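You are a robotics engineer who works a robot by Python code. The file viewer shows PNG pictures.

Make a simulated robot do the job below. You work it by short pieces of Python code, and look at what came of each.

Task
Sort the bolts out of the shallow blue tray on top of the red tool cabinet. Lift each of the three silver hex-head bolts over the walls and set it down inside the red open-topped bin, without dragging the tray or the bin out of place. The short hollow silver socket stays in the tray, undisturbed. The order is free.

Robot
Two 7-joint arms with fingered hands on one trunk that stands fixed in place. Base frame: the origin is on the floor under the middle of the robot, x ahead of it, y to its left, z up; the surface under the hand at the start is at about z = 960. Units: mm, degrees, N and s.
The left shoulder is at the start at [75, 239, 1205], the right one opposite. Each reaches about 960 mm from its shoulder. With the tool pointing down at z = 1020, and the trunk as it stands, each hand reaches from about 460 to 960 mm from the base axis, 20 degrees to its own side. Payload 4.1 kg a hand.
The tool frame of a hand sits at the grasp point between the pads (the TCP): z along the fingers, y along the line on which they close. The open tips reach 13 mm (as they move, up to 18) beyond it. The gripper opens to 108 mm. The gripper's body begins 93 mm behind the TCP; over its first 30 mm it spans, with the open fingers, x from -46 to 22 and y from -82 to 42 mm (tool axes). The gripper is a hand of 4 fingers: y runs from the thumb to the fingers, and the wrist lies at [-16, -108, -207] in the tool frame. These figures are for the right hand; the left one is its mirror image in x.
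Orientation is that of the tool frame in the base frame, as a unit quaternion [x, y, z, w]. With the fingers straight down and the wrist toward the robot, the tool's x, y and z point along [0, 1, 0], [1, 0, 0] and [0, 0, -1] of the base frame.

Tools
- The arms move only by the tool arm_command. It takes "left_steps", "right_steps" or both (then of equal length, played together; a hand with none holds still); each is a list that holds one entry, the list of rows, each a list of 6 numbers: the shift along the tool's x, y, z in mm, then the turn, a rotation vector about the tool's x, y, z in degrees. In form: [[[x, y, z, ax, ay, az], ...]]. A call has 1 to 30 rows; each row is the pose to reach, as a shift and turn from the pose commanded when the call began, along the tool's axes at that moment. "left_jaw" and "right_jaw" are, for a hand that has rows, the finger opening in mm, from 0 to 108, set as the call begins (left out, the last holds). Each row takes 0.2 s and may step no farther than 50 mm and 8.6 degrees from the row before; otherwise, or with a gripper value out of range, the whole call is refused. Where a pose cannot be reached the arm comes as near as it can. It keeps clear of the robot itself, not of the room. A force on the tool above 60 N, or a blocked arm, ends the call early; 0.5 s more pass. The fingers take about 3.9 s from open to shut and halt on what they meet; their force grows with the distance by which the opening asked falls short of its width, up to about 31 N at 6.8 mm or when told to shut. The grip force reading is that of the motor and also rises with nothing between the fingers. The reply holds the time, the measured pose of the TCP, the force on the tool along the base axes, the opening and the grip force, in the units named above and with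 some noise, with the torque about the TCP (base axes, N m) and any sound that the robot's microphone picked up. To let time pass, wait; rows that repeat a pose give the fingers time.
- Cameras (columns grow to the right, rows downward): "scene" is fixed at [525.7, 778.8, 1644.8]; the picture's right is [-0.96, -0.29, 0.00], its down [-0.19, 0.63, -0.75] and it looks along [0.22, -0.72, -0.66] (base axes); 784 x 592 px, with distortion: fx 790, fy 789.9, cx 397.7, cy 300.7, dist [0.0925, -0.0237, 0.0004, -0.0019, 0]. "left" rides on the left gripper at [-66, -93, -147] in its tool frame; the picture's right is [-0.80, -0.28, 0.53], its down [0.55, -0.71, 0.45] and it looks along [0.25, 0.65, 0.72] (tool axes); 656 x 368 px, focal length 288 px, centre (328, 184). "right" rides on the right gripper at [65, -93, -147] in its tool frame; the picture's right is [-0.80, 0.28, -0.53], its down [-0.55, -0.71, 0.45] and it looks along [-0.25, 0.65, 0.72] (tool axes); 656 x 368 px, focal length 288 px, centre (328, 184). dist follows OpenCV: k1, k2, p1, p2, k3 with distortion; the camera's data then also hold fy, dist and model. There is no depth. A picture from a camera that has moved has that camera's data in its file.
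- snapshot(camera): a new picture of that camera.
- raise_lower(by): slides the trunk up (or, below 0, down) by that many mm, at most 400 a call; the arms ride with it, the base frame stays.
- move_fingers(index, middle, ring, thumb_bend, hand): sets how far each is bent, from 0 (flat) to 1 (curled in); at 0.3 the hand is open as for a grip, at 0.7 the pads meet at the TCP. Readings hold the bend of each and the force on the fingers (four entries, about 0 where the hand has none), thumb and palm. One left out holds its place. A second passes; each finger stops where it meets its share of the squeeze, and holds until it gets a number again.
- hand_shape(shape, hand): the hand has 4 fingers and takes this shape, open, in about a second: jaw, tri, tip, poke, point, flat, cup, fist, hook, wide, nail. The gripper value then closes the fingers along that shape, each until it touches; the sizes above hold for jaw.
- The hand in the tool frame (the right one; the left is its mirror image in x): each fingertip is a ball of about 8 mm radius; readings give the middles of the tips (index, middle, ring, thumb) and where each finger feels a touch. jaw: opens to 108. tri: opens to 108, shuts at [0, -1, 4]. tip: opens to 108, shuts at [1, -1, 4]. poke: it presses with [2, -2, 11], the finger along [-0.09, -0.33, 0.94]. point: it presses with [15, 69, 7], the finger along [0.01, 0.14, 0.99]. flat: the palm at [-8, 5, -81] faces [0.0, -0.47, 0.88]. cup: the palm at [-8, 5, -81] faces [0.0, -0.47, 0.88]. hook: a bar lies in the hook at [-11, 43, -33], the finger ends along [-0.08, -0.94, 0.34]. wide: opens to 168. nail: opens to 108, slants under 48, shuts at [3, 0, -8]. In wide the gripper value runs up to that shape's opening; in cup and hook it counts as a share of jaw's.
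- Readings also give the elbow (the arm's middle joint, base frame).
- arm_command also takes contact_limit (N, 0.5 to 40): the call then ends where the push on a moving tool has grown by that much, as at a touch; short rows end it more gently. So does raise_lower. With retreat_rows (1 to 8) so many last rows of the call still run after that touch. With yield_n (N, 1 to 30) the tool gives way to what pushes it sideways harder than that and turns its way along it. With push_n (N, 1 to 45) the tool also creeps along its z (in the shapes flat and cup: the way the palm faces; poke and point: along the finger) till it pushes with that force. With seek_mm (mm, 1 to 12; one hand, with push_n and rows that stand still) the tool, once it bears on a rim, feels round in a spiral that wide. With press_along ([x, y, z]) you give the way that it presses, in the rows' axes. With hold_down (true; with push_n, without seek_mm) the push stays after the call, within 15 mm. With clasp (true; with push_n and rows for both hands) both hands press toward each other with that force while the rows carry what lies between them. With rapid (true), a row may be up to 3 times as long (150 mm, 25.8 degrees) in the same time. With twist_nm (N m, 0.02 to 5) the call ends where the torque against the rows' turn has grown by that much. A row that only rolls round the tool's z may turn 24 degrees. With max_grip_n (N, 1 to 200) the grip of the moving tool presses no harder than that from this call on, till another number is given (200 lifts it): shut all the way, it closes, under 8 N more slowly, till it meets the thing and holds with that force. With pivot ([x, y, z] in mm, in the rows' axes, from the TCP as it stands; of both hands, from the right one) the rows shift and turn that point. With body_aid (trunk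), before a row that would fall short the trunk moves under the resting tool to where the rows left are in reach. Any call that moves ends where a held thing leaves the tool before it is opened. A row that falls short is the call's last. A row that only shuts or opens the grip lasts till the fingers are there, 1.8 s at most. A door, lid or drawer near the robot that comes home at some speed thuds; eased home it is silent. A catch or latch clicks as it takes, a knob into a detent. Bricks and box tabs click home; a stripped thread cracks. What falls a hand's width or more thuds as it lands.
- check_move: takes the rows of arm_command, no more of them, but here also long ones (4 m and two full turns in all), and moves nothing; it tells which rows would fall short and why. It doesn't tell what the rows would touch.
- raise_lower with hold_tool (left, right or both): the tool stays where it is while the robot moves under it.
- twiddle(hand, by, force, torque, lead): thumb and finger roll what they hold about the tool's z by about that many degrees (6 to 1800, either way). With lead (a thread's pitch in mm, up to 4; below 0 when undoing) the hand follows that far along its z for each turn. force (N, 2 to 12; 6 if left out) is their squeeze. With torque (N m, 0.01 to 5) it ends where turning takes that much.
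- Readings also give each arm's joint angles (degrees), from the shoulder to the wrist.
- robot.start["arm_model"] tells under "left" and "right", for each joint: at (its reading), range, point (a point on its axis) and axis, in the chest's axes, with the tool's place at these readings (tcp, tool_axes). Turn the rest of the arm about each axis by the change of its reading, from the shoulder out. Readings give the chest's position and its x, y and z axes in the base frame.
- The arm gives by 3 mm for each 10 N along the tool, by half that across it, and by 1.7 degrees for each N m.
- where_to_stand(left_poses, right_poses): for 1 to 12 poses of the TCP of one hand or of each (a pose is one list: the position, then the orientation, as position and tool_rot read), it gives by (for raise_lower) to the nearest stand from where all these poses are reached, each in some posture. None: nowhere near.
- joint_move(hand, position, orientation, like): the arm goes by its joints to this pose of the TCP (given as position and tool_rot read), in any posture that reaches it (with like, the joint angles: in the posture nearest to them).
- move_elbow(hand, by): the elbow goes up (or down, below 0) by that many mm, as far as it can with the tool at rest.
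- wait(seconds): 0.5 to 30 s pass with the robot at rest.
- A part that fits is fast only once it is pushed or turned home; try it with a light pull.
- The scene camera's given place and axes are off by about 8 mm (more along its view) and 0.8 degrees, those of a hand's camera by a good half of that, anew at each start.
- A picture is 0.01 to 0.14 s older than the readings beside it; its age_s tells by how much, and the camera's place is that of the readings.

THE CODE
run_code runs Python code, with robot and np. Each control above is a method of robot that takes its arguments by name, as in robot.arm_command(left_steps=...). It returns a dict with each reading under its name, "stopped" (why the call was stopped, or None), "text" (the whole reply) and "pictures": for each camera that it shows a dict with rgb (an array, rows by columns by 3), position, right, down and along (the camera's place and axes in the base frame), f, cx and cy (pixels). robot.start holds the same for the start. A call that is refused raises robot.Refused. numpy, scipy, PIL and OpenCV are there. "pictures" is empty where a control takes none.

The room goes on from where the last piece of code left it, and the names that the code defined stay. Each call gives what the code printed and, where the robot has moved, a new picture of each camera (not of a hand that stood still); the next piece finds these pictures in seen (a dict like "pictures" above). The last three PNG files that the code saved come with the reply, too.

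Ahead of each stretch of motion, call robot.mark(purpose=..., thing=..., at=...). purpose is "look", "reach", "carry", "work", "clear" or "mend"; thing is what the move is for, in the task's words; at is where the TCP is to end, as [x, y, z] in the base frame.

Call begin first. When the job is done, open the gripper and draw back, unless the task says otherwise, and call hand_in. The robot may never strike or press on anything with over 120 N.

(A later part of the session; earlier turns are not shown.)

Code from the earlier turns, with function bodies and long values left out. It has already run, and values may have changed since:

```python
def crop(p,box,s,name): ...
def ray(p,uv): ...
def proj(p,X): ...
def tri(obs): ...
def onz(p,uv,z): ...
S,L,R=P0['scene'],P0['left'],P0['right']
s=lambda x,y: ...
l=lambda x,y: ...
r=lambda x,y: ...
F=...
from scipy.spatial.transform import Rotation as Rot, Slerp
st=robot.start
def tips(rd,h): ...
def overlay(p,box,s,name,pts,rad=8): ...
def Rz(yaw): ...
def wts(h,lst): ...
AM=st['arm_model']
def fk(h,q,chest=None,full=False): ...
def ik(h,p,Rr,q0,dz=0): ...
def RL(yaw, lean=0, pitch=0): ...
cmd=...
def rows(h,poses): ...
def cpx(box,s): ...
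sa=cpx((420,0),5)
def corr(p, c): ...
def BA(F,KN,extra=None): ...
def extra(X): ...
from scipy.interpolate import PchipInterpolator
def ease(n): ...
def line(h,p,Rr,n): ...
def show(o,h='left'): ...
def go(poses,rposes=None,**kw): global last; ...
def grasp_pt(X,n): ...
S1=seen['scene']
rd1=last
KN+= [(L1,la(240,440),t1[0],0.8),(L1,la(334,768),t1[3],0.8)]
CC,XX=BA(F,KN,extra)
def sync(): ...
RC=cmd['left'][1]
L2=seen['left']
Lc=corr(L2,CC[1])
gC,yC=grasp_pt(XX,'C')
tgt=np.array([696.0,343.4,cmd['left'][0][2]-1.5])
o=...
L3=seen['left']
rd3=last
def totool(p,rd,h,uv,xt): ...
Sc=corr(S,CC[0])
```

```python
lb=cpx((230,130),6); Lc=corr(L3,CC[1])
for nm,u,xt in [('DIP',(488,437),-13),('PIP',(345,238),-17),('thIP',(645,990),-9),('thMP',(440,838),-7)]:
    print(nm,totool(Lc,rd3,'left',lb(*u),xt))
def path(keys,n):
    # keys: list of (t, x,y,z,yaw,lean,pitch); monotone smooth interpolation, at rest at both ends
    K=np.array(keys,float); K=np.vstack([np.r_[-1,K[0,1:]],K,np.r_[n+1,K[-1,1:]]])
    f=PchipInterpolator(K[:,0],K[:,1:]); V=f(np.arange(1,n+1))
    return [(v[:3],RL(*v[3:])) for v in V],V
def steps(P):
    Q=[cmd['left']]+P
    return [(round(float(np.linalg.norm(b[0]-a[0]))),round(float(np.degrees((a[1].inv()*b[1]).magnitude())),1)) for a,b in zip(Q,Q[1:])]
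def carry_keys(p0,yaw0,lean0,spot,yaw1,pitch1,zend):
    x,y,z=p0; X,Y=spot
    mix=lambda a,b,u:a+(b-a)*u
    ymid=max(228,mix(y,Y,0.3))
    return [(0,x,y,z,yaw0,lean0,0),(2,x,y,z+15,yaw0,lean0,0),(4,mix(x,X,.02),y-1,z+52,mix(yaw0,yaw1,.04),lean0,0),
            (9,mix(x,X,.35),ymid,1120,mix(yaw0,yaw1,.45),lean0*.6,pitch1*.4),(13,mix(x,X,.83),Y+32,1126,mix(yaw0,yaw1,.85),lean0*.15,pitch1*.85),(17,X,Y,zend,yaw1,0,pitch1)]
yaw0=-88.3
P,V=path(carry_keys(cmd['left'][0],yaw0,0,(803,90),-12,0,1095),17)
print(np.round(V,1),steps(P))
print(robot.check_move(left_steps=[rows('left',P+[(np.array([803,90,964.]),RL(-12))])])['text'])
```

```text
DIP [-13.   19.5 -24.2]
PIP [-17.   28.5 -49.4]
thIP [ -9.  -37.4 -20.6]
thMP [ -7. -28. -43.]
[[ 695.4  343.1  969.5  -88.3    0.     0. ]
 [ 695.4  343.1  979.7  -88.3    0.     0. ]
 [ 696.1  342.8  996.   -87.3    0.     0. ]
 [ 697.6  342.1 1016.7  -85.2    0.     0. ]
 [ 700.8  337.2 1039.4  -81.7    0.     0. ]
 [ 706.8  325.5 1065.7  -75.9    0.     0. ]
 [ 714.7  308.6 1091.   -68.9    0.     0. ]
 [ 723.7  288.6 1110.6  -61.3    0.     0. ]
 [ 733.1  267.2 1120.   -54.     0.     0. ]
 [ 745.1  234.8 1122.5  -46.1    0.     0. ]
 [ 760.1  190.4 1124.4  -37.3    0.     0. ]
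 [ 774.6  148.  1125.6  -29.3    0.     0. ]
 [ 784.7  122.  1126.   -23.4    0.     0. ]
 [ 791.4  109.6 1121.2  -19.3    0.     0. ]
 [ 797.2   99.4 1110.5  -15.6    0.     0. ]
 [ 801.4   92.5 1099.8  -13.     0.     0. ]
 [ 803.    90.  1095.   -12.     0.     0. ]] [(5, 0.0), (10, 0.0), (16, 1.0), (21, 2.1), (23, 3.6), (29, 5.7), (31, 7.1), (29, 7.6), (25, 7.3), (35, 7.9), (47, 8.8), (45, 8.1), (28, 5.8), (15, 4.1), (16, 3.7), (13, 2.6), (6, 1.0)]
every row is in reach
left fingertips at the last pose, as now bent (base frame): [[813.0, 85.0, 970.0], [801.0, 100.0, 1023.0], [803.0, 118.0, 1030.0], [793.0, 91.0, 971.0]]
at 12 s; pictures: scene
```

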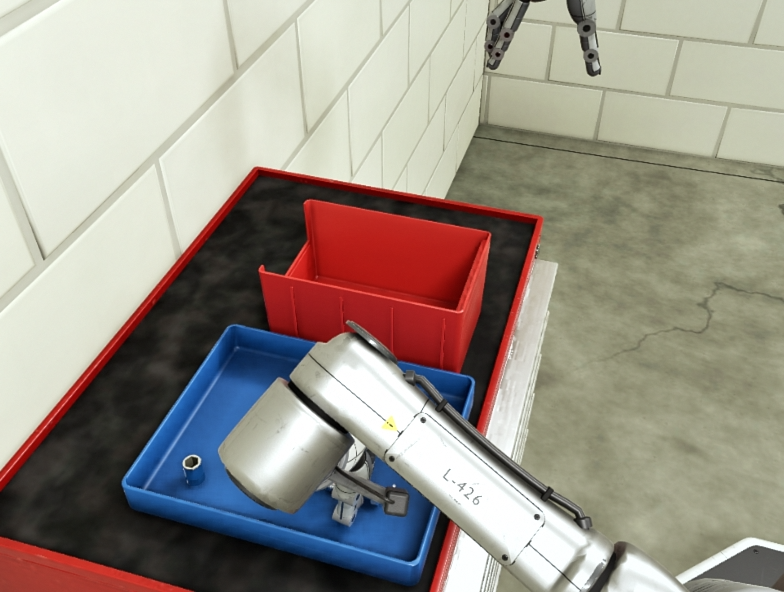

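```python
from scipy.interpolate import BSpline
def spl(ctrl,v0=6,v1=6,vmax=34,acc=6,rmax=7.5):
    C=np.array(ctrl,float); n=len(C); k=min(3,n-1)
    b=BSpline(np.r_[[0]*k,np.linspace(0,1,n-k+1),[1]*k],C,k)
    u=np.linspace(0,1,2001); D=b(u); d=np.diff(D,axis=0)
    ds=(np.linalg.norm(d[:,:3],axis=1)**4+(np.linalg.norm(d[:,3:],axis=1)*vmax/rmax)**4)**.25
    s_=np.r_[0,np.cumsum(ds)]
    for m in range(2,31):
        i=np.arange(m); v=np.minimum(np.minimum(v0+acc*i,v1+acc*(m-1-i)),vmax).astype(float)
        if v.sum()>=s_[-1]: break
    V=b(np.interp(np.cumsum(v)/v.sum()*s_[-1],s_,u))
    return [(w[:3],RL(*w[3:])) for w in V],V
HAND=[((-2,20,-7),9),((-4,28,-24),10),((-7,36,-49),11),((-12,33,-88),13),((12,33,-88),13),((35,28,-88),15),((10,-4,-55),9),((27,-7,-62),9),((12,25,-45),11),((35,20,-50),13),
      ((0,-20,-8),9),((2,-44,-20),12),((5,-35,-45),15),((8,-40,-85),18),((16,-62,-120),20),((35,-50,-120),14),((-10,-55,-120),14),((16,-95,-165),45),((-68,-98,-158),18),((-23,0,-8),10),((27,0,-7),6)]
def clear(P):
    out=[]
    for p,Rr in P:
        m=1e9
        for c,r_ in HAND:
            w=p+Rr.apply(c)
            for lo,hi in [((634,170,960),(866,177,1089)),((634,30,960),(866,39,1089)),((633,30,960),(648,177,1089)),((857,30,960),(866,177,1030)),((857,30,960),(866,44,1089)),((857,165,960),(866,177,1089))]:
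                m=min(m,np.linalg.norm(np.maximum(0,np.maximum(np.array(lo)-w,w-np.array(hi))))-r_)
        out.append(round(m))
    return out
def carry_ctrl(p0,yaw0,lean0,spot,yaw1,pitch1,zend):
    x,y,z=p0; X,Y=spot; mix=lambda a,b,u:a+(b-a)*u
    return [(x,y,z,yaw0,lean0,0),(x,y,z+60,yaw0,lean0,0),(mix(x,X,.1),max(y-35,250),1135,mix(yaw0,yaw1,.3),lean0,0),(X,Y+10,1150,mix(yaw0,yaw1,.92),0,pitch1),(X,Y,1095,yaw1,0,pitch1),(X,Y,zend,yaw1,0,pitch1)]
P,V=spl(carry_ctrl(cmd['left'][0],yaw0,0,(802,92),-12,0,1060),v0=5,acc=5)
print(np.round(V,1),steps(P),clear(P))
for X,pt in [(802,0),(766,0),(730,0),(730,6),(730,-6)]:
    print(X,pt,[clear([(np.array([X,Y,963.]),RL(-12,0,pt))]) for Y in (80,86,92,98)])
```

```text
[[ 695.4  343.1  969.4  -88.3    0.     0. ]
 [ 695.5  342.8  978.8  -88.1    0.     0. ]
 [ 695.8  341.7  992.8  -87.5    0.     0. ]
 [ 696.7  339.2 1011.4  -86.     0.     0. ]
 [ 698.5  334.  1033.7  -83.3    0.     0. ]
 [ 701.9  324.9 1058.1  -79.     0.     0. ]
 [ 707.3  311.2 1081.6  -73.3    0.     0. ]
 [ 714.2  294.5 1100.3  -67.2    0.     0. ]
 [ 722.5  275.3 1114.6  -61.     0.     0. ]
 [ 732.   253.9 1125.1  -54.9    0.     0. ]
 [ 742.2  231.2 1132.4  -48.8    0.     0. ]
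 [ 752.9  207.6 1137.1  -42.7    0.     0. ]
 [ 763.8  183.5 1139.2  -36.7    0.     0. ]
 [ 774.8  159.2 1138.5  -30.8    0.     0. ]
 [ 785.4  135.1 1134.1  -24.8    0.     0. ]
 [ 794.1  114.6 1124.6  -19.4    0.     0. ]
 [ 799.5  100.7 1108.9  -15.2    0.     0. ]
 [ 801.5   94.4 1090.8  -13.     0.     0. ]
 [ 801.9   92.5 1076.   -12.2    0.     0. ]
 [ 802.    92.  1065.6  -12.     0.     0. ]
 [ 802.    92.  1060.   -12.     0.     0. ]] [(5, 0.0), (9, 0.2), (14, 0.6), (19, 1.4), (23, 2.7), (26, 4.3), (28, 5.7), (26, 6.1), (25, 6.2), (26, 6.2), (26, 6.1), (26, 6.0), (27, 6.0), (27, 6.0), (27, 6.0), (24, 5.4), (22, 4.1), (19, 2.2), (15, 0.8), (10, 0.2), (6, 0.0)] [119, 119, 117, 115, 109, 102, 95, 87, 77, 64, 54, 48, 48, 48, 47, 46, 38, 24, 21, 21, 21]
802 0 [[9], [10], [10], [8]]
766 0 [[3], [3], [3], [3]]
730 0 [[-6], [-6], [-6], [-6]]
730 6 [[4], [4], [4], [4]]
730 -6 [[-15], [-15], [-15], [-15]]
at 12 s; pictures: none, as the robot has not moved
```

```python
robot.mark(purpose='carry',thing='silver hex-head bolt',at=[802,90,965])
P,V=spl(carry_ctrl(cmd['left'][0],yaw0,0,(802,90),-12,0,995),v0=5,acc=5)
print(len(P),clear(P),max(s_[1] for s_ in steps(P)))
o=go(P); show(o)
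```

```text
22 [119, 119, 117, 114, 108, 100, 94, 84, 72, 59, 50, 47, 49, 48, 47, 35, 21, 19, 19, 19, 18, 14] 6.5
{'stopped': None, 'clock': 17.3, 'left_position': [801.7, 89.0, 992.7], 'left_tool_rot': [0.776, 0.631, 0.003, -0.002], 'left_force': [-0.3, 0.0, 0.1], 'left_moment': [-0.03, -0.04, 0.0], 'left_width': 6.1, 'left_gripper_force': 5.2, 'left_shape': 'nail', 'left_bend': [0.73, 1.0, 1.0, 0.29], 'left_finger forces': [4.8, 0.0, 0.0, 0.0, 4.9, 0.0], 'left_fingertips': [[-3.2, 11.7, -8.0], [8.6, -2.7, -61.9], [27.0, -5.6, -69.4], [-1.9, -10.7, -8.5]], 'left_touch': [[-2.5, 6.2, -7.0], None, None, [-1.6, -3.6, -7.8]], 'left_joint angles': [65.2, 30.1, -47.8, 82.4, 42.3, -77.6, 43.1], "left joints allow a turn about the tool's z of": [70.0, -90.0]}
at 17 s; pictures: scene, left
```

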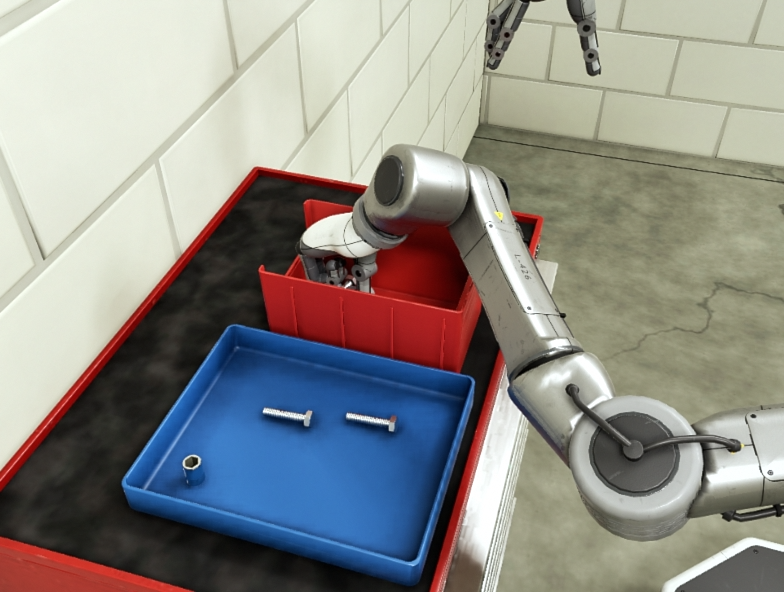

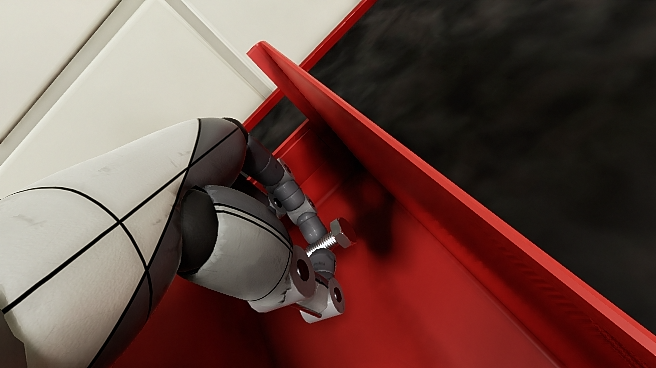

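```python
def arm_clear(q,chest):
    pos,T,pts=fk('left',q,chest,full=True)
    a=np.array(AM['left']['axis'][4]); 
    e=pts[4]; w=pos+T@np.array([16,-108,-207.])
    m=1e9
    for u in np.linspace(0,1,40):
        x=e+(pts[5]-e)*u
        m=min(m,np.linalg.norm(np.maximum(0,np.maximum(np.array((633,30,960))-x,x-np.array((866,177,1089))))))
    return round(m),np.round(pts[3]),np.round(pts[4]),np.round(pts[5]),np.round(pos)
q=np.array(last['left_joint angles']); print(last['left_elbow'],arm_clear(q,last['chest position']))
for X,pt in [(802,0),(766,0),(766,5),(730,6),(730,12)]:
    q2,e=ik('left',np.array([X-4,90,965.]),RL(-12,0,pt),q); print(X,pt,np.round(q2),arm_clear(q2,st['chest position']))
crop(seen['scene'],(250,130,560,400),4,'a.png')
```

```text
[439.9, 337.6, 1100.9] (76, array([ 444.,  333., 1101.]), array([ 527.,  263., 1117.]), array([ 694.,  123., 1202.]), array([798.,  86., 996.]))
802 0 [ 63.  29. -49.  81.  41. -75.  43.] (53, array([ 437.,  335., 1086.]), array([ 522.,  266., 1097.]), array([ 695.,  128., 1172.]), array([798.,  90., 965.]))
766 0 [ 60.  32. -48.  90.  40. -79.  47.] (60, array([ 425.,  356., 1073.]), array([ 503.,  280., 1087.]), array([ 659.,  128., 1172.]), array([762.,  90., 965.]))
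766 5 [ 63.  31. -48.  86.  45. -82.  45.] (63, array([ 434.,  345., 1085.]), array([ 514.,  271., 1100.]), array([ 678.,  124., 1181.]), array([762.,  90., 965.]))
730 6 [ 60.  33. -48.  95.  44. -86.  48.] (74, array([ 424.,  362., 1076.]), array([ 498.,  282., 1094.]), array([ 645.,  124., 1182.]), array([726.,  90., 965.]))
730 12 [ 63.  31. -48.  90.  50. -89.  46.] (73, array([ 434.,  348., 1089.]), array([ 511.,  271., 1107.]), array([ 668.,  119., 1190.]), array([726.,  90., 965.]))
at 17 s; pictures: a.png
```

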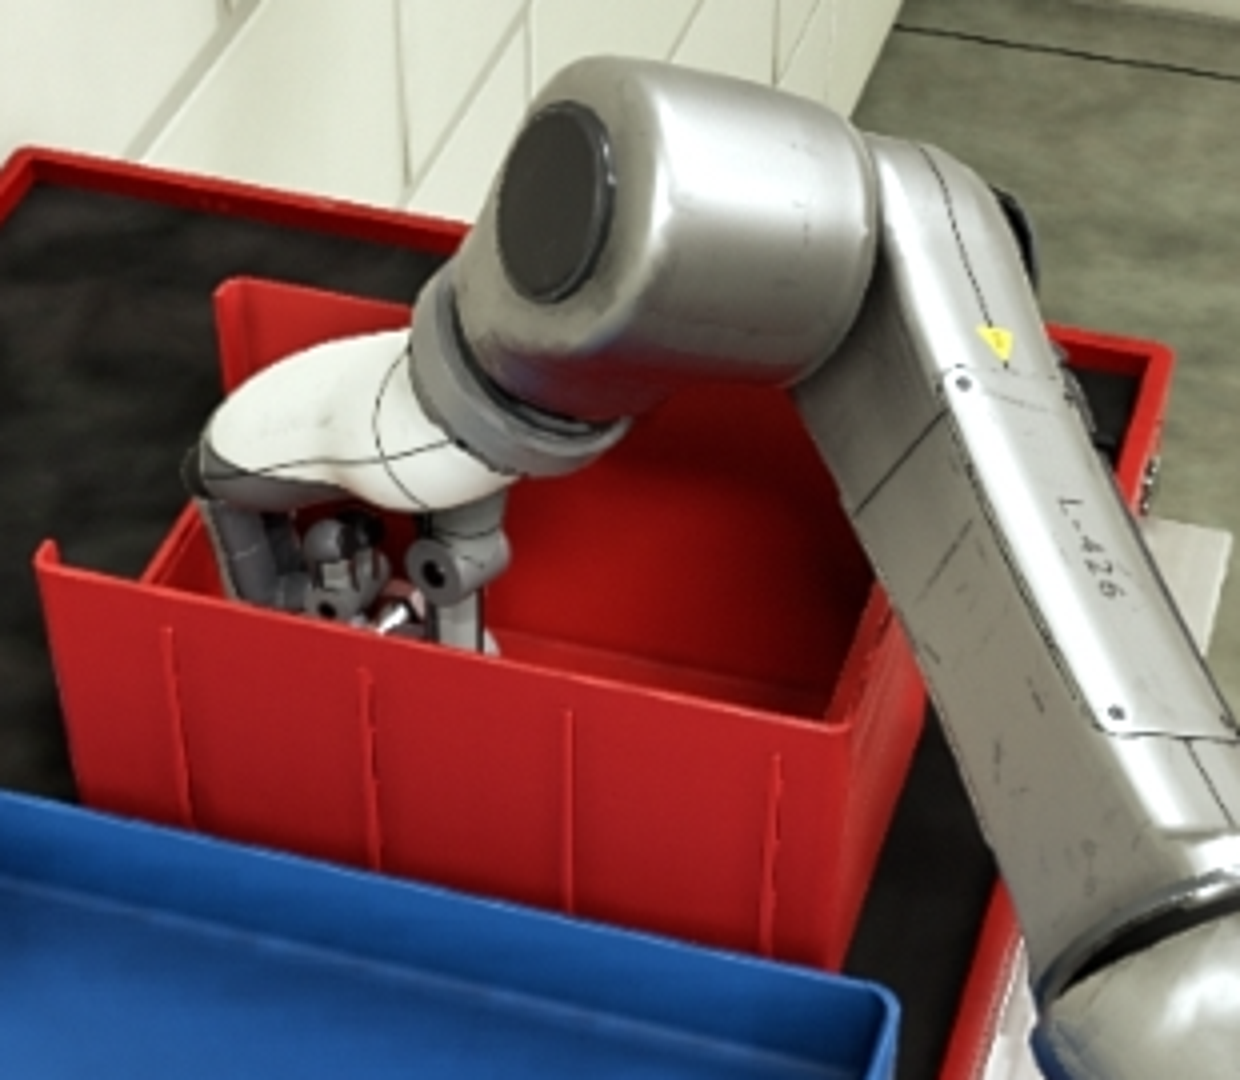

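```python
S4=seen['scene']; rd4=last; L4=seen['left']
def linkT(q,rd,n):
    m=AM['left']; Rm=np.eye(3); t=np.zeros(3)
    for i in range(n):
        a=np.array(m['axis'][i]);a/=np.linalg.norm(a); p=np.array(m['point'][i])
        Ri=Rot.from_rotvec(a*np.radians(q[i]-m['at'][i])).as_matrix()
        t=Rm@(p-Ri@p)+t; Rm=Rm@Ri
    C=np.array(rd['chest axes']).T; c=np.array(rd['chest position'])
    a5=-np.array(m['axis'][4]); a6=np.array(m['axis'][5]); B=np.array([a5,a6,np.cross(a5,a6)]).T
    return C@Rm@B, C@(Rm@np.array(m['point'][5])+t)+c
def camin(p,rd):
    B,o_=linkT(rd['left_joint angles'],rd,5); q=corr(p,CC[0])
    q['position']=B.T@(q['position']-o_)
    for k in('right','down','along'): q[k]=B.T@q[k]
    return q
A1,A4=camin(S1,rd1),camin(S4,rd4); c4=cpx((250,130),4)
print(np.round(A1['position']),np.round(A4['position']),linkT(rd4['left_joint angles'],rd4,5))
for a,b in [((391,415),(963,383)),((507,527),(1115,712)),((392,381),(997,343))]:
    print(tri([(A1,a),(A4,c4(*b))]))
B,o_=linkT(rd4['left_joint angles'],rd4,5)
q2,e=ik('left',np.array([798,86,967.]),RL(-12,0,0),q); B2,o2=linkT(q2,rd4,5)
for X in [(634,176,1088),(634,140,1088),(634,100,1088),(634,60,1088),(670,176,1088)]:
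    print(X,np.round(B.T@(np.array(X)-o_)),np.round(B2.T@(np.array(X)-o2)))
crop(S1,(200,250,700,592),3,'a.png')
Rn=robot.snapshot(camera='right')['pictures']['right']; crop(Rn,(0,0,330,250),4,'b.png')
```

```text
[ -80.   75. -555.] [-503. -468. -439.] (array([[ 0.54571303, -0.68135634,  0.48782572],
       [-0.79833772, -0.59968861,  0.05556307],
       [ 0.25464879, -0.41976732, -0.87121036]]), array([ 694.19679928,  122.98346627, 1201.44558709]))
(array([-64.84925679,  44.08641593, -20.27284094]), [array([3.1, 0.3]), array([-1.4, -1.5])])
(array([-167.53034856,   43.49419464,  -21.65305963]), [array([0.9, 0.1]), array([-0.4, -0.4])])
(array([-49.95389296,  61.07231176, -21.65326448]), [array([3.4, 0.3]), array([-1.5, -1.6])])
(634, 176, 1088) [-104.   57.   72.] [-98.  46.  52.]
(634, 140, 1088) [-75.  78.  70.] [-70.  67.  49.]
(634, 100, 1088) [-43. 102.  68.] [-38.  91.  45.]
(634, 60, 1088) [-11. 126.  66.] [ -6. 116.  42.]
(670, 176, 1088) [-84.  32.  90.] [-78.  21.  68.]
at 17 s; pictures: a.png, b.png
```

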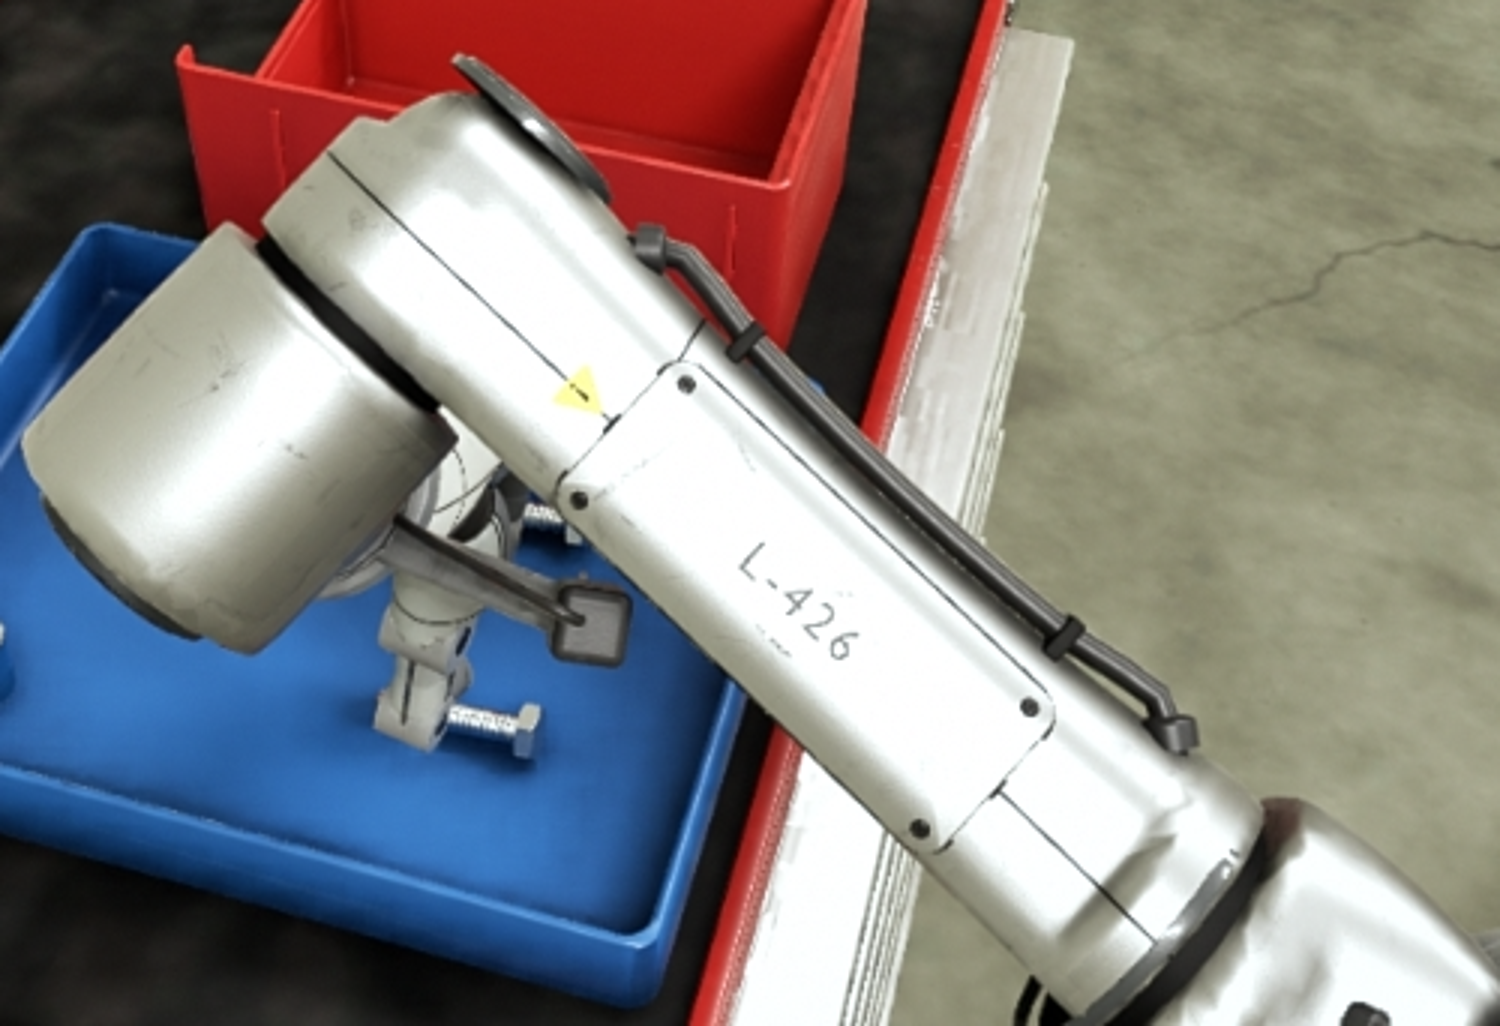

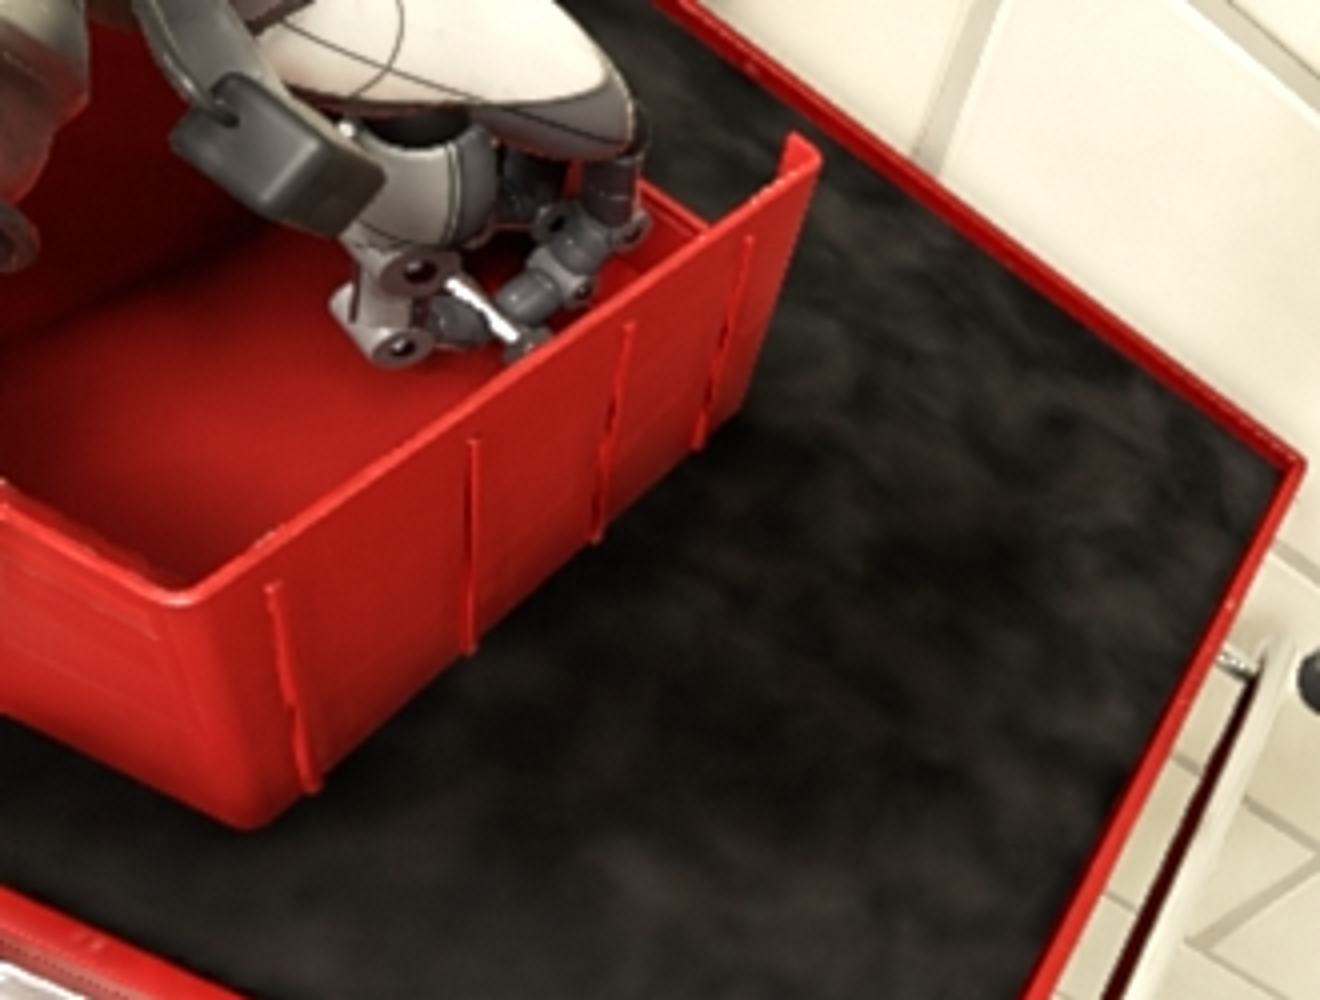

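```python
for u in [(800,400),(850,510),(900,640),(1000,860),(1030,950)]:
    o1,d=ray(A4,c4(*u)); print([np.round(o1+d*(y-o1[1])/d[1]) for y in (36,42)])
for yw,ln,pt in [(-12,0,0),(-12,0,5),(-12,0,8),(-20,0,5),(-12,-4,5),(-12,4,5)]:
    q2,e=ik('left',np.array([798,86,967.]),RL(yw,ln,pt),q); B2,o2=linkT(q2,rd4,5)
    print(yw,ln,pt,[np.round(B2.T@(np.array(X)-o2)).tolist() for X in [(634,176,1088),(634,140,1088),(634,100,1088)]],clear([(np.array([802,90,964.]),RL(yw,ln,pt))]))
```

```text
[array([-36.,  36.,  24.]), array([-31.,  42.,  29.])]
[array([-74.,  36.,  23.]), array([-69.,  42.,  28.])]
[array([-114.,   36.,   24.]), array([-109.,   42.,   30.])]
[array([-180.,   36.,   22.]), array([-177.,   42.,   28.])]
[array([-204.,   36.,   24.]), array([-200.,   42.,   30.])]
-12 0 0 [[-98.0, 46.0, 52.0], [-70.0, 67.0, 49.0], [-38.0, 91.0, 45.0]] [10]
-12 0 5 [[-115.0, 52.0, 57.0], [-87.0, 75.0, 55.0], [-56.0, 100.0, 53.0]] [6]
-12 0 8 [[-125.0, 54.0, 60.0], [-98.0, 78.0, 59.0], [-67.0, 104.0, 57.0]] [4]
-20 0 5 [[-110.0, 57.0, 58.0], [-83.0, 80.0, 58.0], [-53.0, 106.0, 57.0]] [6]
-12 -4 5 [[-107.0, 56.0, 55.0], [-80.0, 80.0, 55.0], [-50.0, 106.0, 54.0]] [5]
-12 4 5 [[-122.0, 48.0, 58.0], [-94.0, 69.0, 55.0], [-62.0, 94.0, 51.0]] [7]
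at 17 s; pictures: none, as the robot has not moved
```

```python
Rb=cmd['left'][1]
zs=[990,985,980,975,971,968,966,964.5,963,961.5,960]
o=go([(np.array([802,90,z],float),Rb) for z in zs],contact_limit=2); show(o)
```

```text
{'stopped': "stopped in row 9 (left hand): the force on the tool changed by as much as was asked; the commanded pose now lies on the row's line, as far along as the tool got", 'clock': 19.6, 'left_position': [802.2, 90.7, 963.9], 'left_tool_rot': [0.776, 0.631, 0.003, -0.002], 'left_force': [0.0, 0.0, 1.0], 'left_moment': [-0.04, -0.01, 0.0], 'left_width': 6.8, 'left_gripper_force': 5.2, 'left_shape': 'nail', 'left_bend': [0.73, 1.0, 1.0, 0.29], 'left_finger forces': [5.4, 0.1, 0.0, 0.0, 5.2, 0.0], 'left_fingertips': [[-3.2, 11.7, -8.0], [8.6, -2.7, -61.9], [27.0, -5.6, -69.4], [-1.9, -10.7, -8.5]], 'left_touch': [[-3.0, 6.2, -6.6], None, None, [-2.2, -4.4, -8.1]], 'left_joint angles': [63.0, 29.5, -48.6, 81.5, 40.5, -75.2, 43.0], "left joints allow a turn about the tool's z of": [70.0, -90.0]}
at 20 s; pictures: scene, left
```

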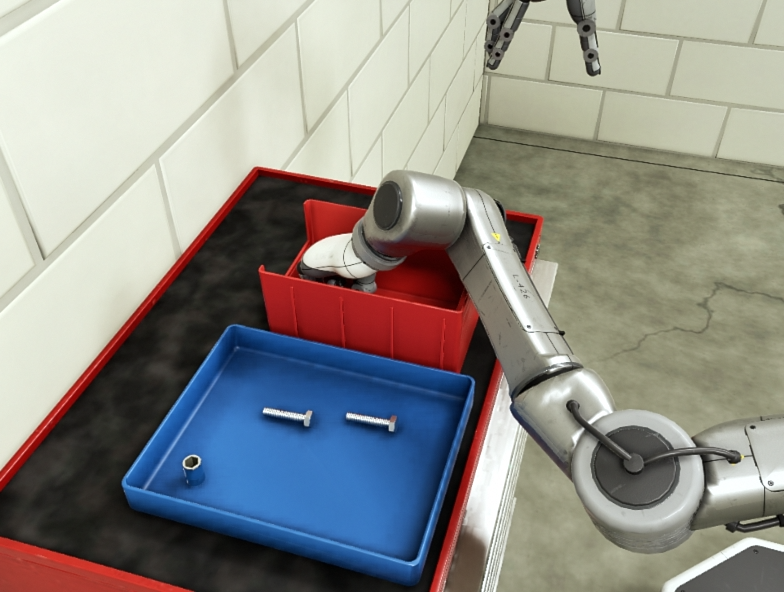

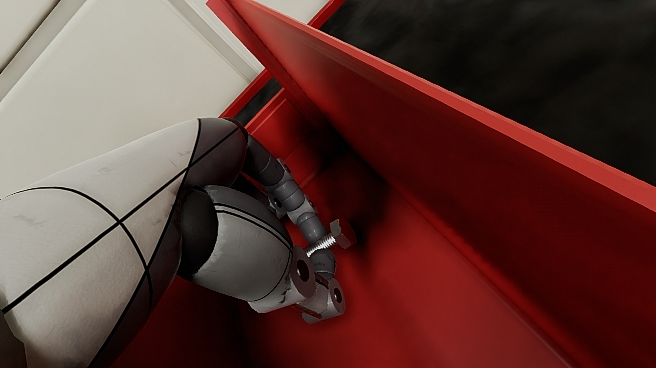

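```python
lc2=cpx((260,120),6)
F['Chead'].append((L2,lc2(524,690))); F['Bhead'].append((L2,lc2(261,170)))
CC,XX=BA(F,KN,lambda X:np.r_[extra(X),(X['Ahead'][2]-973)/0.7])
gB,yB=grasp_pt(XX,'B'); gA,yA=grasp_pt(XX,'A'); print(gB,yB,gA,yA)
p=cmd['left'][0].copy(); cmd['left']=(p,Rb)
robot.mark(purpose='clear',thing='silver hex-head bolt',at=[float(p[0]),float(p[1]),966.0])
o=go([(p+[0,0,.7],Rb),(p+[0,0,1.4],Rb),(p+[0,0,2],Rb)],left_jaw=22); show(o)
def back_ctrl(p0,yaw0,pitch0,g,yaw1,lean1,zend):
    X,Y,Z=p0; x,y=g; mix=lambda a,b,u:a+(b-a)*u
    return [(X,Y,Z,yaw0,0,pitch0),(X,Y,1085,yaw0,0,pitch0),(X,Y+10,1145,mix(yaw1,yaw0,.92),0,pitch0),(mix(x,X,.1),max(y-35,250),1135,mix(yaw1,yaw0,.3),lean1,0),(x,y,1030,yaw1,lean1,0),(x,y,zend,yaw1,lean1,0)]
P,V=spl(back_ctrl(cmd['left'][0],-12,0,(gB[0]+1.5,gB[1]),yB,0,982),v0=7,acc=7)
print(len(P),clear(P),max(s_[1] for s_ in steps(P)))
if o['left_width']>17 and min(clear(P))>5:
    robot.mark(purpose='reach',thing='silver hex-head bolt',at=[float(gB[0]+1.5),float(gB[1]),965.0])
    o=go(P); show(o)
```

```text
[[ 0.81 -5.08 -7.29 -0.62  0.19 -0.32]
 [ 3.36 -6.94 -1.71  0.1   0.04  0.21]
 [ 1.91 -0.48  0.78  0.09  0.56  0.71]] rms 0.704156940481393
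sock [860.5 372.8 992.4] [[0.2, 0.2], [-0.1, -0.3], [0.1, -0.1]]
Atip [830.2 274.1 969.1] [[-0.2, -0.1], [0.4, -0.4], [-0.4, -0.1]]
Ahead [776.4 272.8 973.4] [[0.6, 0.3], [-0.6, -0.1], [0.5, -0.2]]
Btip [739.6 253.9 969.2] [[-0.1, -0.2], [0.1, 0.4], [-0.0, -0.0]]
Bhead [685.5 252.2 974.4] [[0.8, -0.3], [-0.2, -0.2], [0.4, -0.0], [-0.2, 0.4], [0.7, 0.4]]
Ctip [729.5 343.8 969.4] [[-0.3, 0.0], [0.5, 0.3]]
Chead [675.7 342.1 973.4] [[0.7, -0.1], [0.1, -0.1], [-1.1, 0.9], [0.6, -0.3]]
bin_near_left [ 634.8  174.4 1084.5] [[-0.4, 0.1], [-0.1, 0.0], [0.3, -0.1]]
bin_near_right [ 635.2   29.2 1083.7] [[-0.4, -0.2], [-0.2, 0.3]]
bin_far_left [ 867.1  166.1 1085.4] [[-0.1, -0.1], [-0.1, 0.1]]
bin_far_right [ 866.8   38.9 1084.6] [[0.1, 0.3], [0.3, -0.2]]
tray_near_right [614.1 185.  998.2] [[-0.4, 1.0], [0.5, 1.9], [-2.4, -0.7]]
tray_near_left [612.5 417.9 993.7] [[-1.8, 0.6], [-0.9, -0.1], [0.3, -0.9]]
tray_far_left [907.5 417.5 997.2] [[0.0, 0.0], [0.0, -0.0]]
tray_far_right [905.6 186.7 999.6] [[0.0, 0.1], [0.0, -0.2]]
bin_floor_far_right [860.2  36.6 964.6] [[-0.2, -0.2], [-0.3, 0.2]]
tray_floor_far_right [901.3 192.  968.1] [[0.0, 0.1], [-0.0, -0.2]]
tray_floor_far_left [902.2 414.7 968.1] [[0.1, -0.2], [0.2, 0.2]]
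[[0.9, -0.4], [1.9, -2.0], [0.8, -0.7], [1.1, 0.1], [-0.5, -3.3], [1.4, -0.8], [0.3, -0.3], [0.7, -0.4], [0.5, -0.1], [-0.7, 0.5]]
[705.34889512 252.82096563 972.46666382] -88.13743672970948 [796.35694904 273.30261369 971.84248011] -88.56781914050923
{'stopped': None, 'clock': 21.2, 'left_position': [802.1, 91.5, 965.9], 'left_tool_rot': [0.776, 0.631, 0.003, -0.002], 'left_force': [-0.6, -0.2, 0.8], 'left_moment': [0.01, 0.0, 0.0], 'left_width': 22.7, 'left_gripper_force': 0.0, 'left_shape': 'nail', 'left_bend': [0.7, 0.93, 0.95, 0.29], 'left_finger forces': [0.0, 0.1, 0.0, 0.0, 0.0, 0.0], 'left_fingertips': [[-1.5, 18.4, -7.9], [8.7, -3.5, -51.0], [26.4, -8.0, -60.2], [0.4, -18.2, -8.7]], 'left_joint angles': [63.1, 29.5, -48.5, 81.6, 40.6, -75.4, 42.9], "left joints allow a turn about the tool's z of": [70.0, -90.0]}
20 [10, 11, 18, 20, 22, 33, 45, 46, 46, 45, 40, 35, 32, 33, 31, 26, 28, 28, 29, 29] 7.0
{'stopped': None, 'clock': 26.0, 'left_position': [707.6, 253.5, 983.9], 'left_tool_rot': [1.0, 0.018, 0.0, -0.002], 'left_force': [0.1, -0.4, -0.1], 'left_moment': [0.03, 0.01, -0.04], 'left_width': 22.7, 'left_gripper_force': 0.1, 'left_shape': 'nail', 'left_bend': [0.7, 0.93, 0.95, 0.29], 'left_finger forces': [0.0, 0.1, 0.0, 0.0, 0.0, 0.0], 'left_fingertips': [[-1.5, 18.4, -7.9], [8.7, -3.5, -51.0], [27.4, -7.0, -60.0], [0.4, -18.2, -8.7]], 'left_joint angles': [57.1, 45.5, -28.4, 78.6, 94.5, -91.4, -51.8], "left joints allow a turn about the tool's z of": [70.0, -210.0]}
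at 26 s; pictures: scene, left
```

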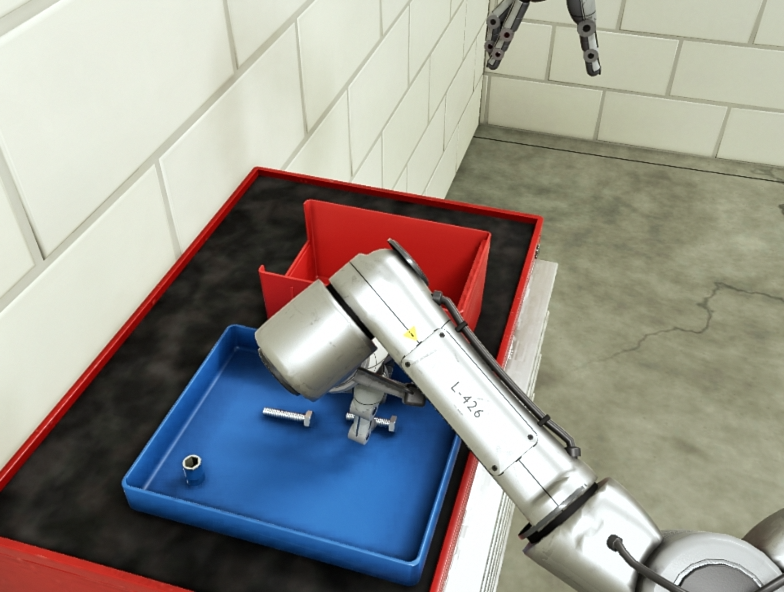

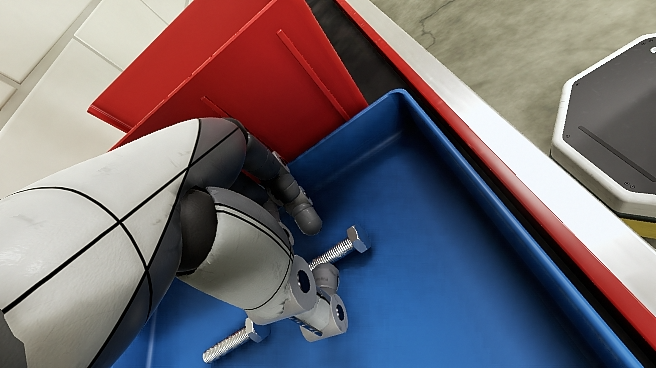

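```python
o5=robot.snapshot(camera='left'); L5=o5['pictures']['left']; L5['cam']='left'; print(o5['text'][:400])
Lc=corr(L5,CC[1])
overlay(Lc,(190,190,400,368),6,'a.png',[XX['Bhead'],XX['Btip'],gB,XX['Ahead'],XX['Atip'],gA],rad=5)
Rn=robot.snapshot(camera='right')['pictures']['right']; crop(Rn,(0,0,250,180),5,'b.png')
```

```text
taken
at 26 s; pictures: a.png, b.png
```

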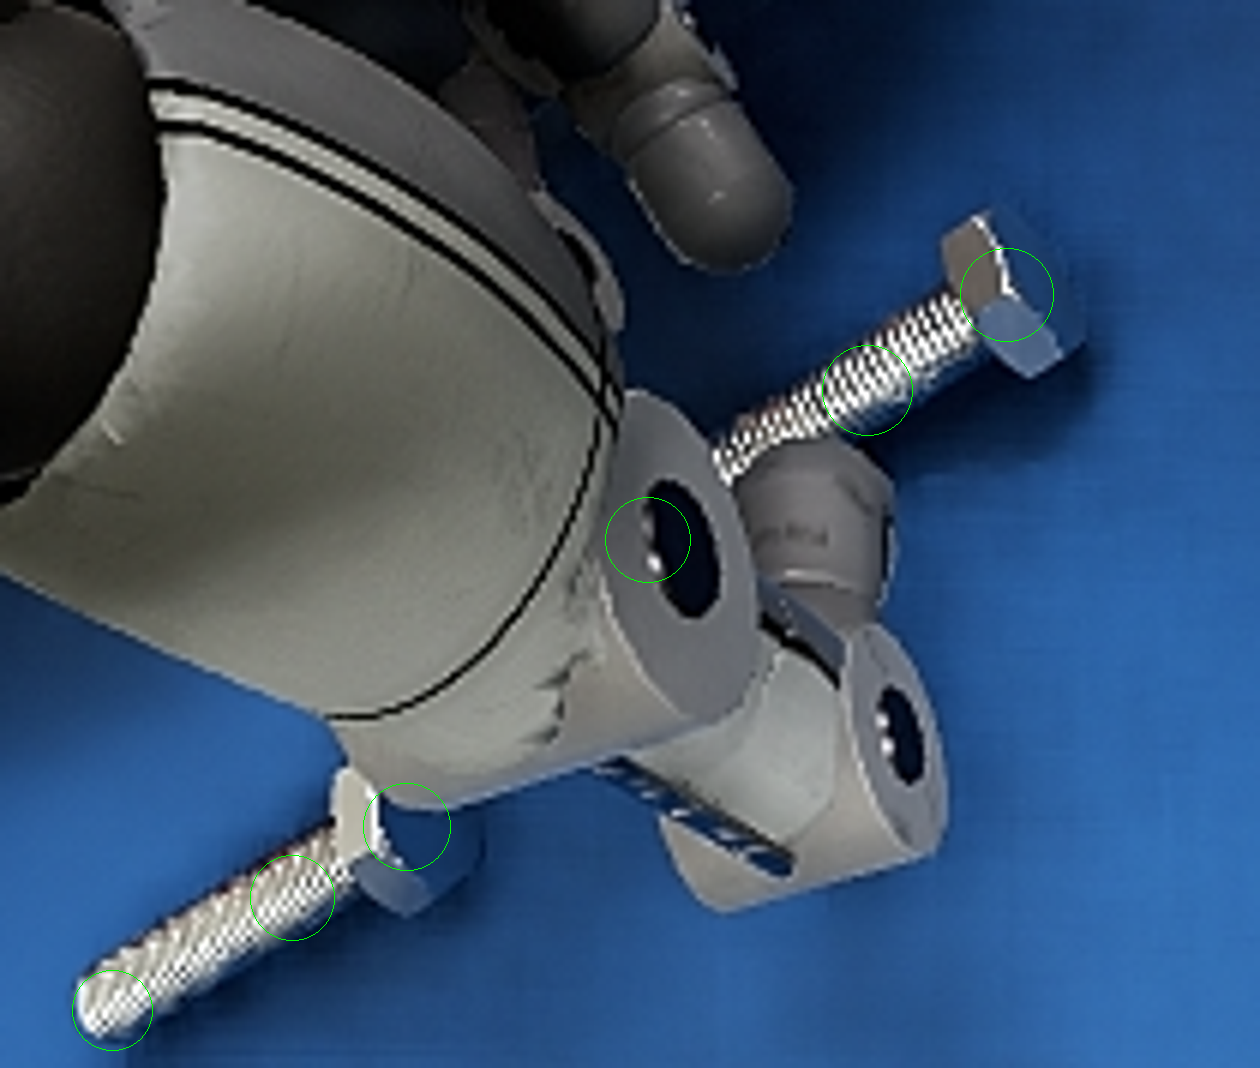

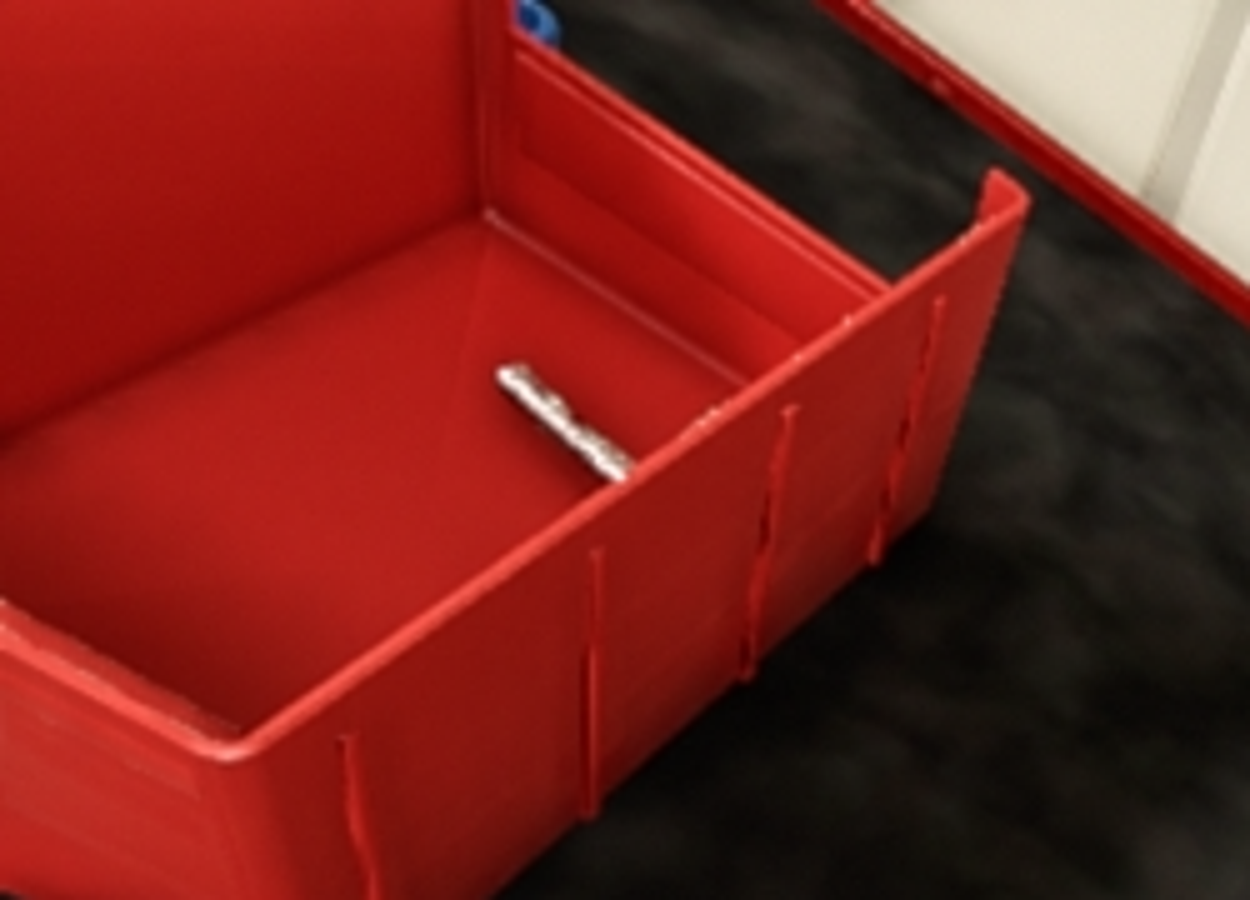

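```python
print(L5['position']-seen['left']['position'])
sync(); RB=cmd['left'][1]
robot.mark(purpose='reach',thing='silver hex-head bolt',at=[706.3,253.0,964.5])
o=go(line('left',(706.3,253.0,966),RB,4)); show(o)
o=go([cmd['left']]*3,push_n=3); show(o)
if o['left_position'][2]<965.8:
    o=go([cmd['left']]*3,push_n=3,left_jaw=0,max_grip_n=5); show(o)
```

```text
[0. 0. 0.]
{'stopped': None, 'clock': 27.1, 'left_position': [705.8, 250.8, 965.8], 'left_tool_rot': [1.0, 0.017, -0.001, -0.002], 'left_force': [-0.1, -0.1, 0.4], 'left_moment': [0.0, 0.01, 0.03], 'left_width': 22.7, 'left_gripper_force': 0.1, 'left_shape': 'nail', 'left_bend': [0.7, 0.93, 0.95, 0.29], 'left_finger forces': [0.3, 0.0, 0.1, 0.1, 0.0, 0.0], 'left_fingertips': [[-1.5, 18.4, -7.9], [8.7, -3.5, -51.0], [27.4, -7.0, -60.0], [0.4, -18.2, -8.7]], 'left_joint angles': [55.7, 44.9, -28.8, 78.8, 93.6, -90.2, -52.5], "left joints allow a turn about the tool's z of": [120.0, -210.0]}
{'stopped': None, 'clock': 27.9, 'left_position': [706.0, 250.9, 964.5], 'left_tool_rot': [1.0, 0.018, 0.0, -0.002], 'left_force': [2.0, -0.5, 4.1], 'left_mean force': [0.49, 0.13, 2.21], 'left_moment': [-0.08, 0.04, 0.02], 'left_width': 22.4, 'left_gripper_force': 0.0, 'left_shape': 'nail', 'left_bend': [0.71, 0.93, 0.95, 0.29], 'left_finger forces': [3.9, 0.1, 0.0, 0.1, 0.0, 0.0], 'left_fingertips': [[-1.5, 18.4, -7.9], [8.7, -3.5, -51.0], [27.4, -7.0, -60.0], [0.4, -18.2, -8.7]], 'left_touch': [[-5.4, 15.7, -0.4], None, None, None], 'left_joint angles': [55.6, 44.9, -28.8, 78.8, 93.6, -90.1, -52.5], "left joints allow a turn about the tool's z of": [120.0, -210.0]}
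{'stopped': None, 'clock': 29.7, 'left_position': [706.2, 251.4, 964.4], 'left_tool_rot': [1.0, 0.018, 0.0, -0.002], 'left_force': [0.2, -0.1, 3.0], 'left_mean force': [0.3, -0.51, 2.52], 'left_moment': [-0.01, 0.0, 0.03], 'left_width': 6.7, 'left_gripper_force': 4.8, 'left_shape': 'nail', 'left_bend': [0.73, 0.98, 1.0, 0.29], 'left_finger forces': [6.9, 0.0, 0.0, 0.1, 4.7, 0.0], 'left_fingertips': [[-2.6, 11.2, -7.7], [8.5, -4.4, -59.5], [26.7, -7.4, -66.6], [-2.5, -10.3, -9.2]], 'left_touch': [[-3.7, 7.0, -5.0], None, None, [-1.6, -4.0, -8.4]], 'left_joint angles': [55.6, 44.9, -28.8, 78.7, 93.6, -90.2, -52.6], "left joints allow a turn about the tool's z of": [120.0, -210.0]}
at 30 s; pictures: scene, left
```

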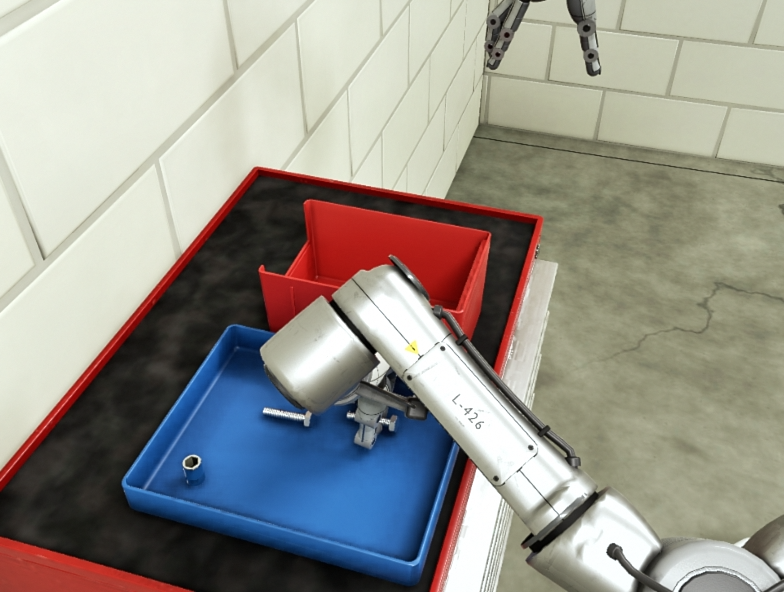

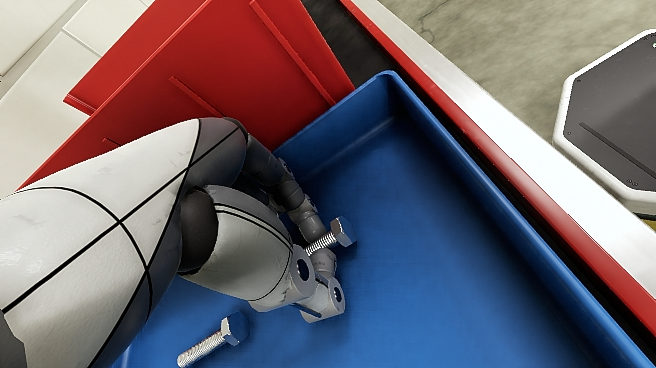

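```python
def fore_clear(p,Rr):
    q2,e=ik('left',np.array(p,float)+[-4,-4,3],Rr,np.array(rd4['left_joint angles'])); B2,o2=linkT(q2,rd4,5)
    rim=[(634,y,1088) for y in range(30,178,6)]+[(646,y,1086) for y in range(30,178,6)]+[(x,y,1088) for x in range(634,866,8) for y in (31,176)]
    Lk=(np.array(rim)-o2)@B2
    return round(float(np.min(np.linalg.norm(np.maximum(0,np.maximum(np.array([-220,30,-30])-Lk,Lk-np.array([30,100,30]))),axis=1))))
for X,pt in [(802,0),(765,5),(728,10),(728,12)]:
    print(X,pt,fore_clear((X,90,964),RL(-12,0,pt)),clear([(np.array([X,90,964.]),RL(-12,0,pt))]))
P,V=spl(carry_ctrl(cmd['left'][0],yB,0,(765,92),-12,5,976),v0=5,acc=5)
print(len(P),clear(P),max(s_[1] for s_ in steps(P)))
if min(clear(P))>8 and fore_clear((765,92,964),RL(-12,0,5))>12:
    robot.mark(purpose='carry',thing='silver hex-head bolt',at=[765,92,964])
    o=go(P); show(o)
```

```text
802 0 14 [10]
765 5 34 [18]
728 10 46 [13]
728 12 46 [16]
22 [27, 27, 27, 26, 25, 28, 30, 31, 34, 39, 45, 50, 51, 50, 44, 24, 22, 21, 20, 20, 20, 20] 7.0
{'stopped': 'stopped in row 5 (left hand): the held thing left the tool; the commanded pose is now the measured one', 'clock': 31.1, 'left_position': [705.9, 249.8, 1011.2], 'left_tool_rot': [0.999, 0.039, -0.001, -0.003], 'left_force': [0.8, 0.5, -1.1], 'left_moment': [-0.02, 0.04, -0.01], 'left_width': 0.0, 'left_gripper_force': 3.5, 'left_shape': 'nail', 'left_bend': [0.73, 0.93, 0.95, 0.27], 'left_finger forces': [0.1, 0.0, 0.1, 0.1, 0.1, 0.0], 'left_fingertips': [[-3.4, 6.6, -7.1], [8.9, -4.1, -50.6], [27.5, -6.9, -59.1], [-1.8, -7.1, -8.1]], 'left_joint angles': [58.5, 46.3, -27.4, 80.4, 94.7, -92.1, -47.2], "left joints allow a turn about the tool's z of": [70.0, -210.0]}
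at 31 s; pictures: scene, left
```

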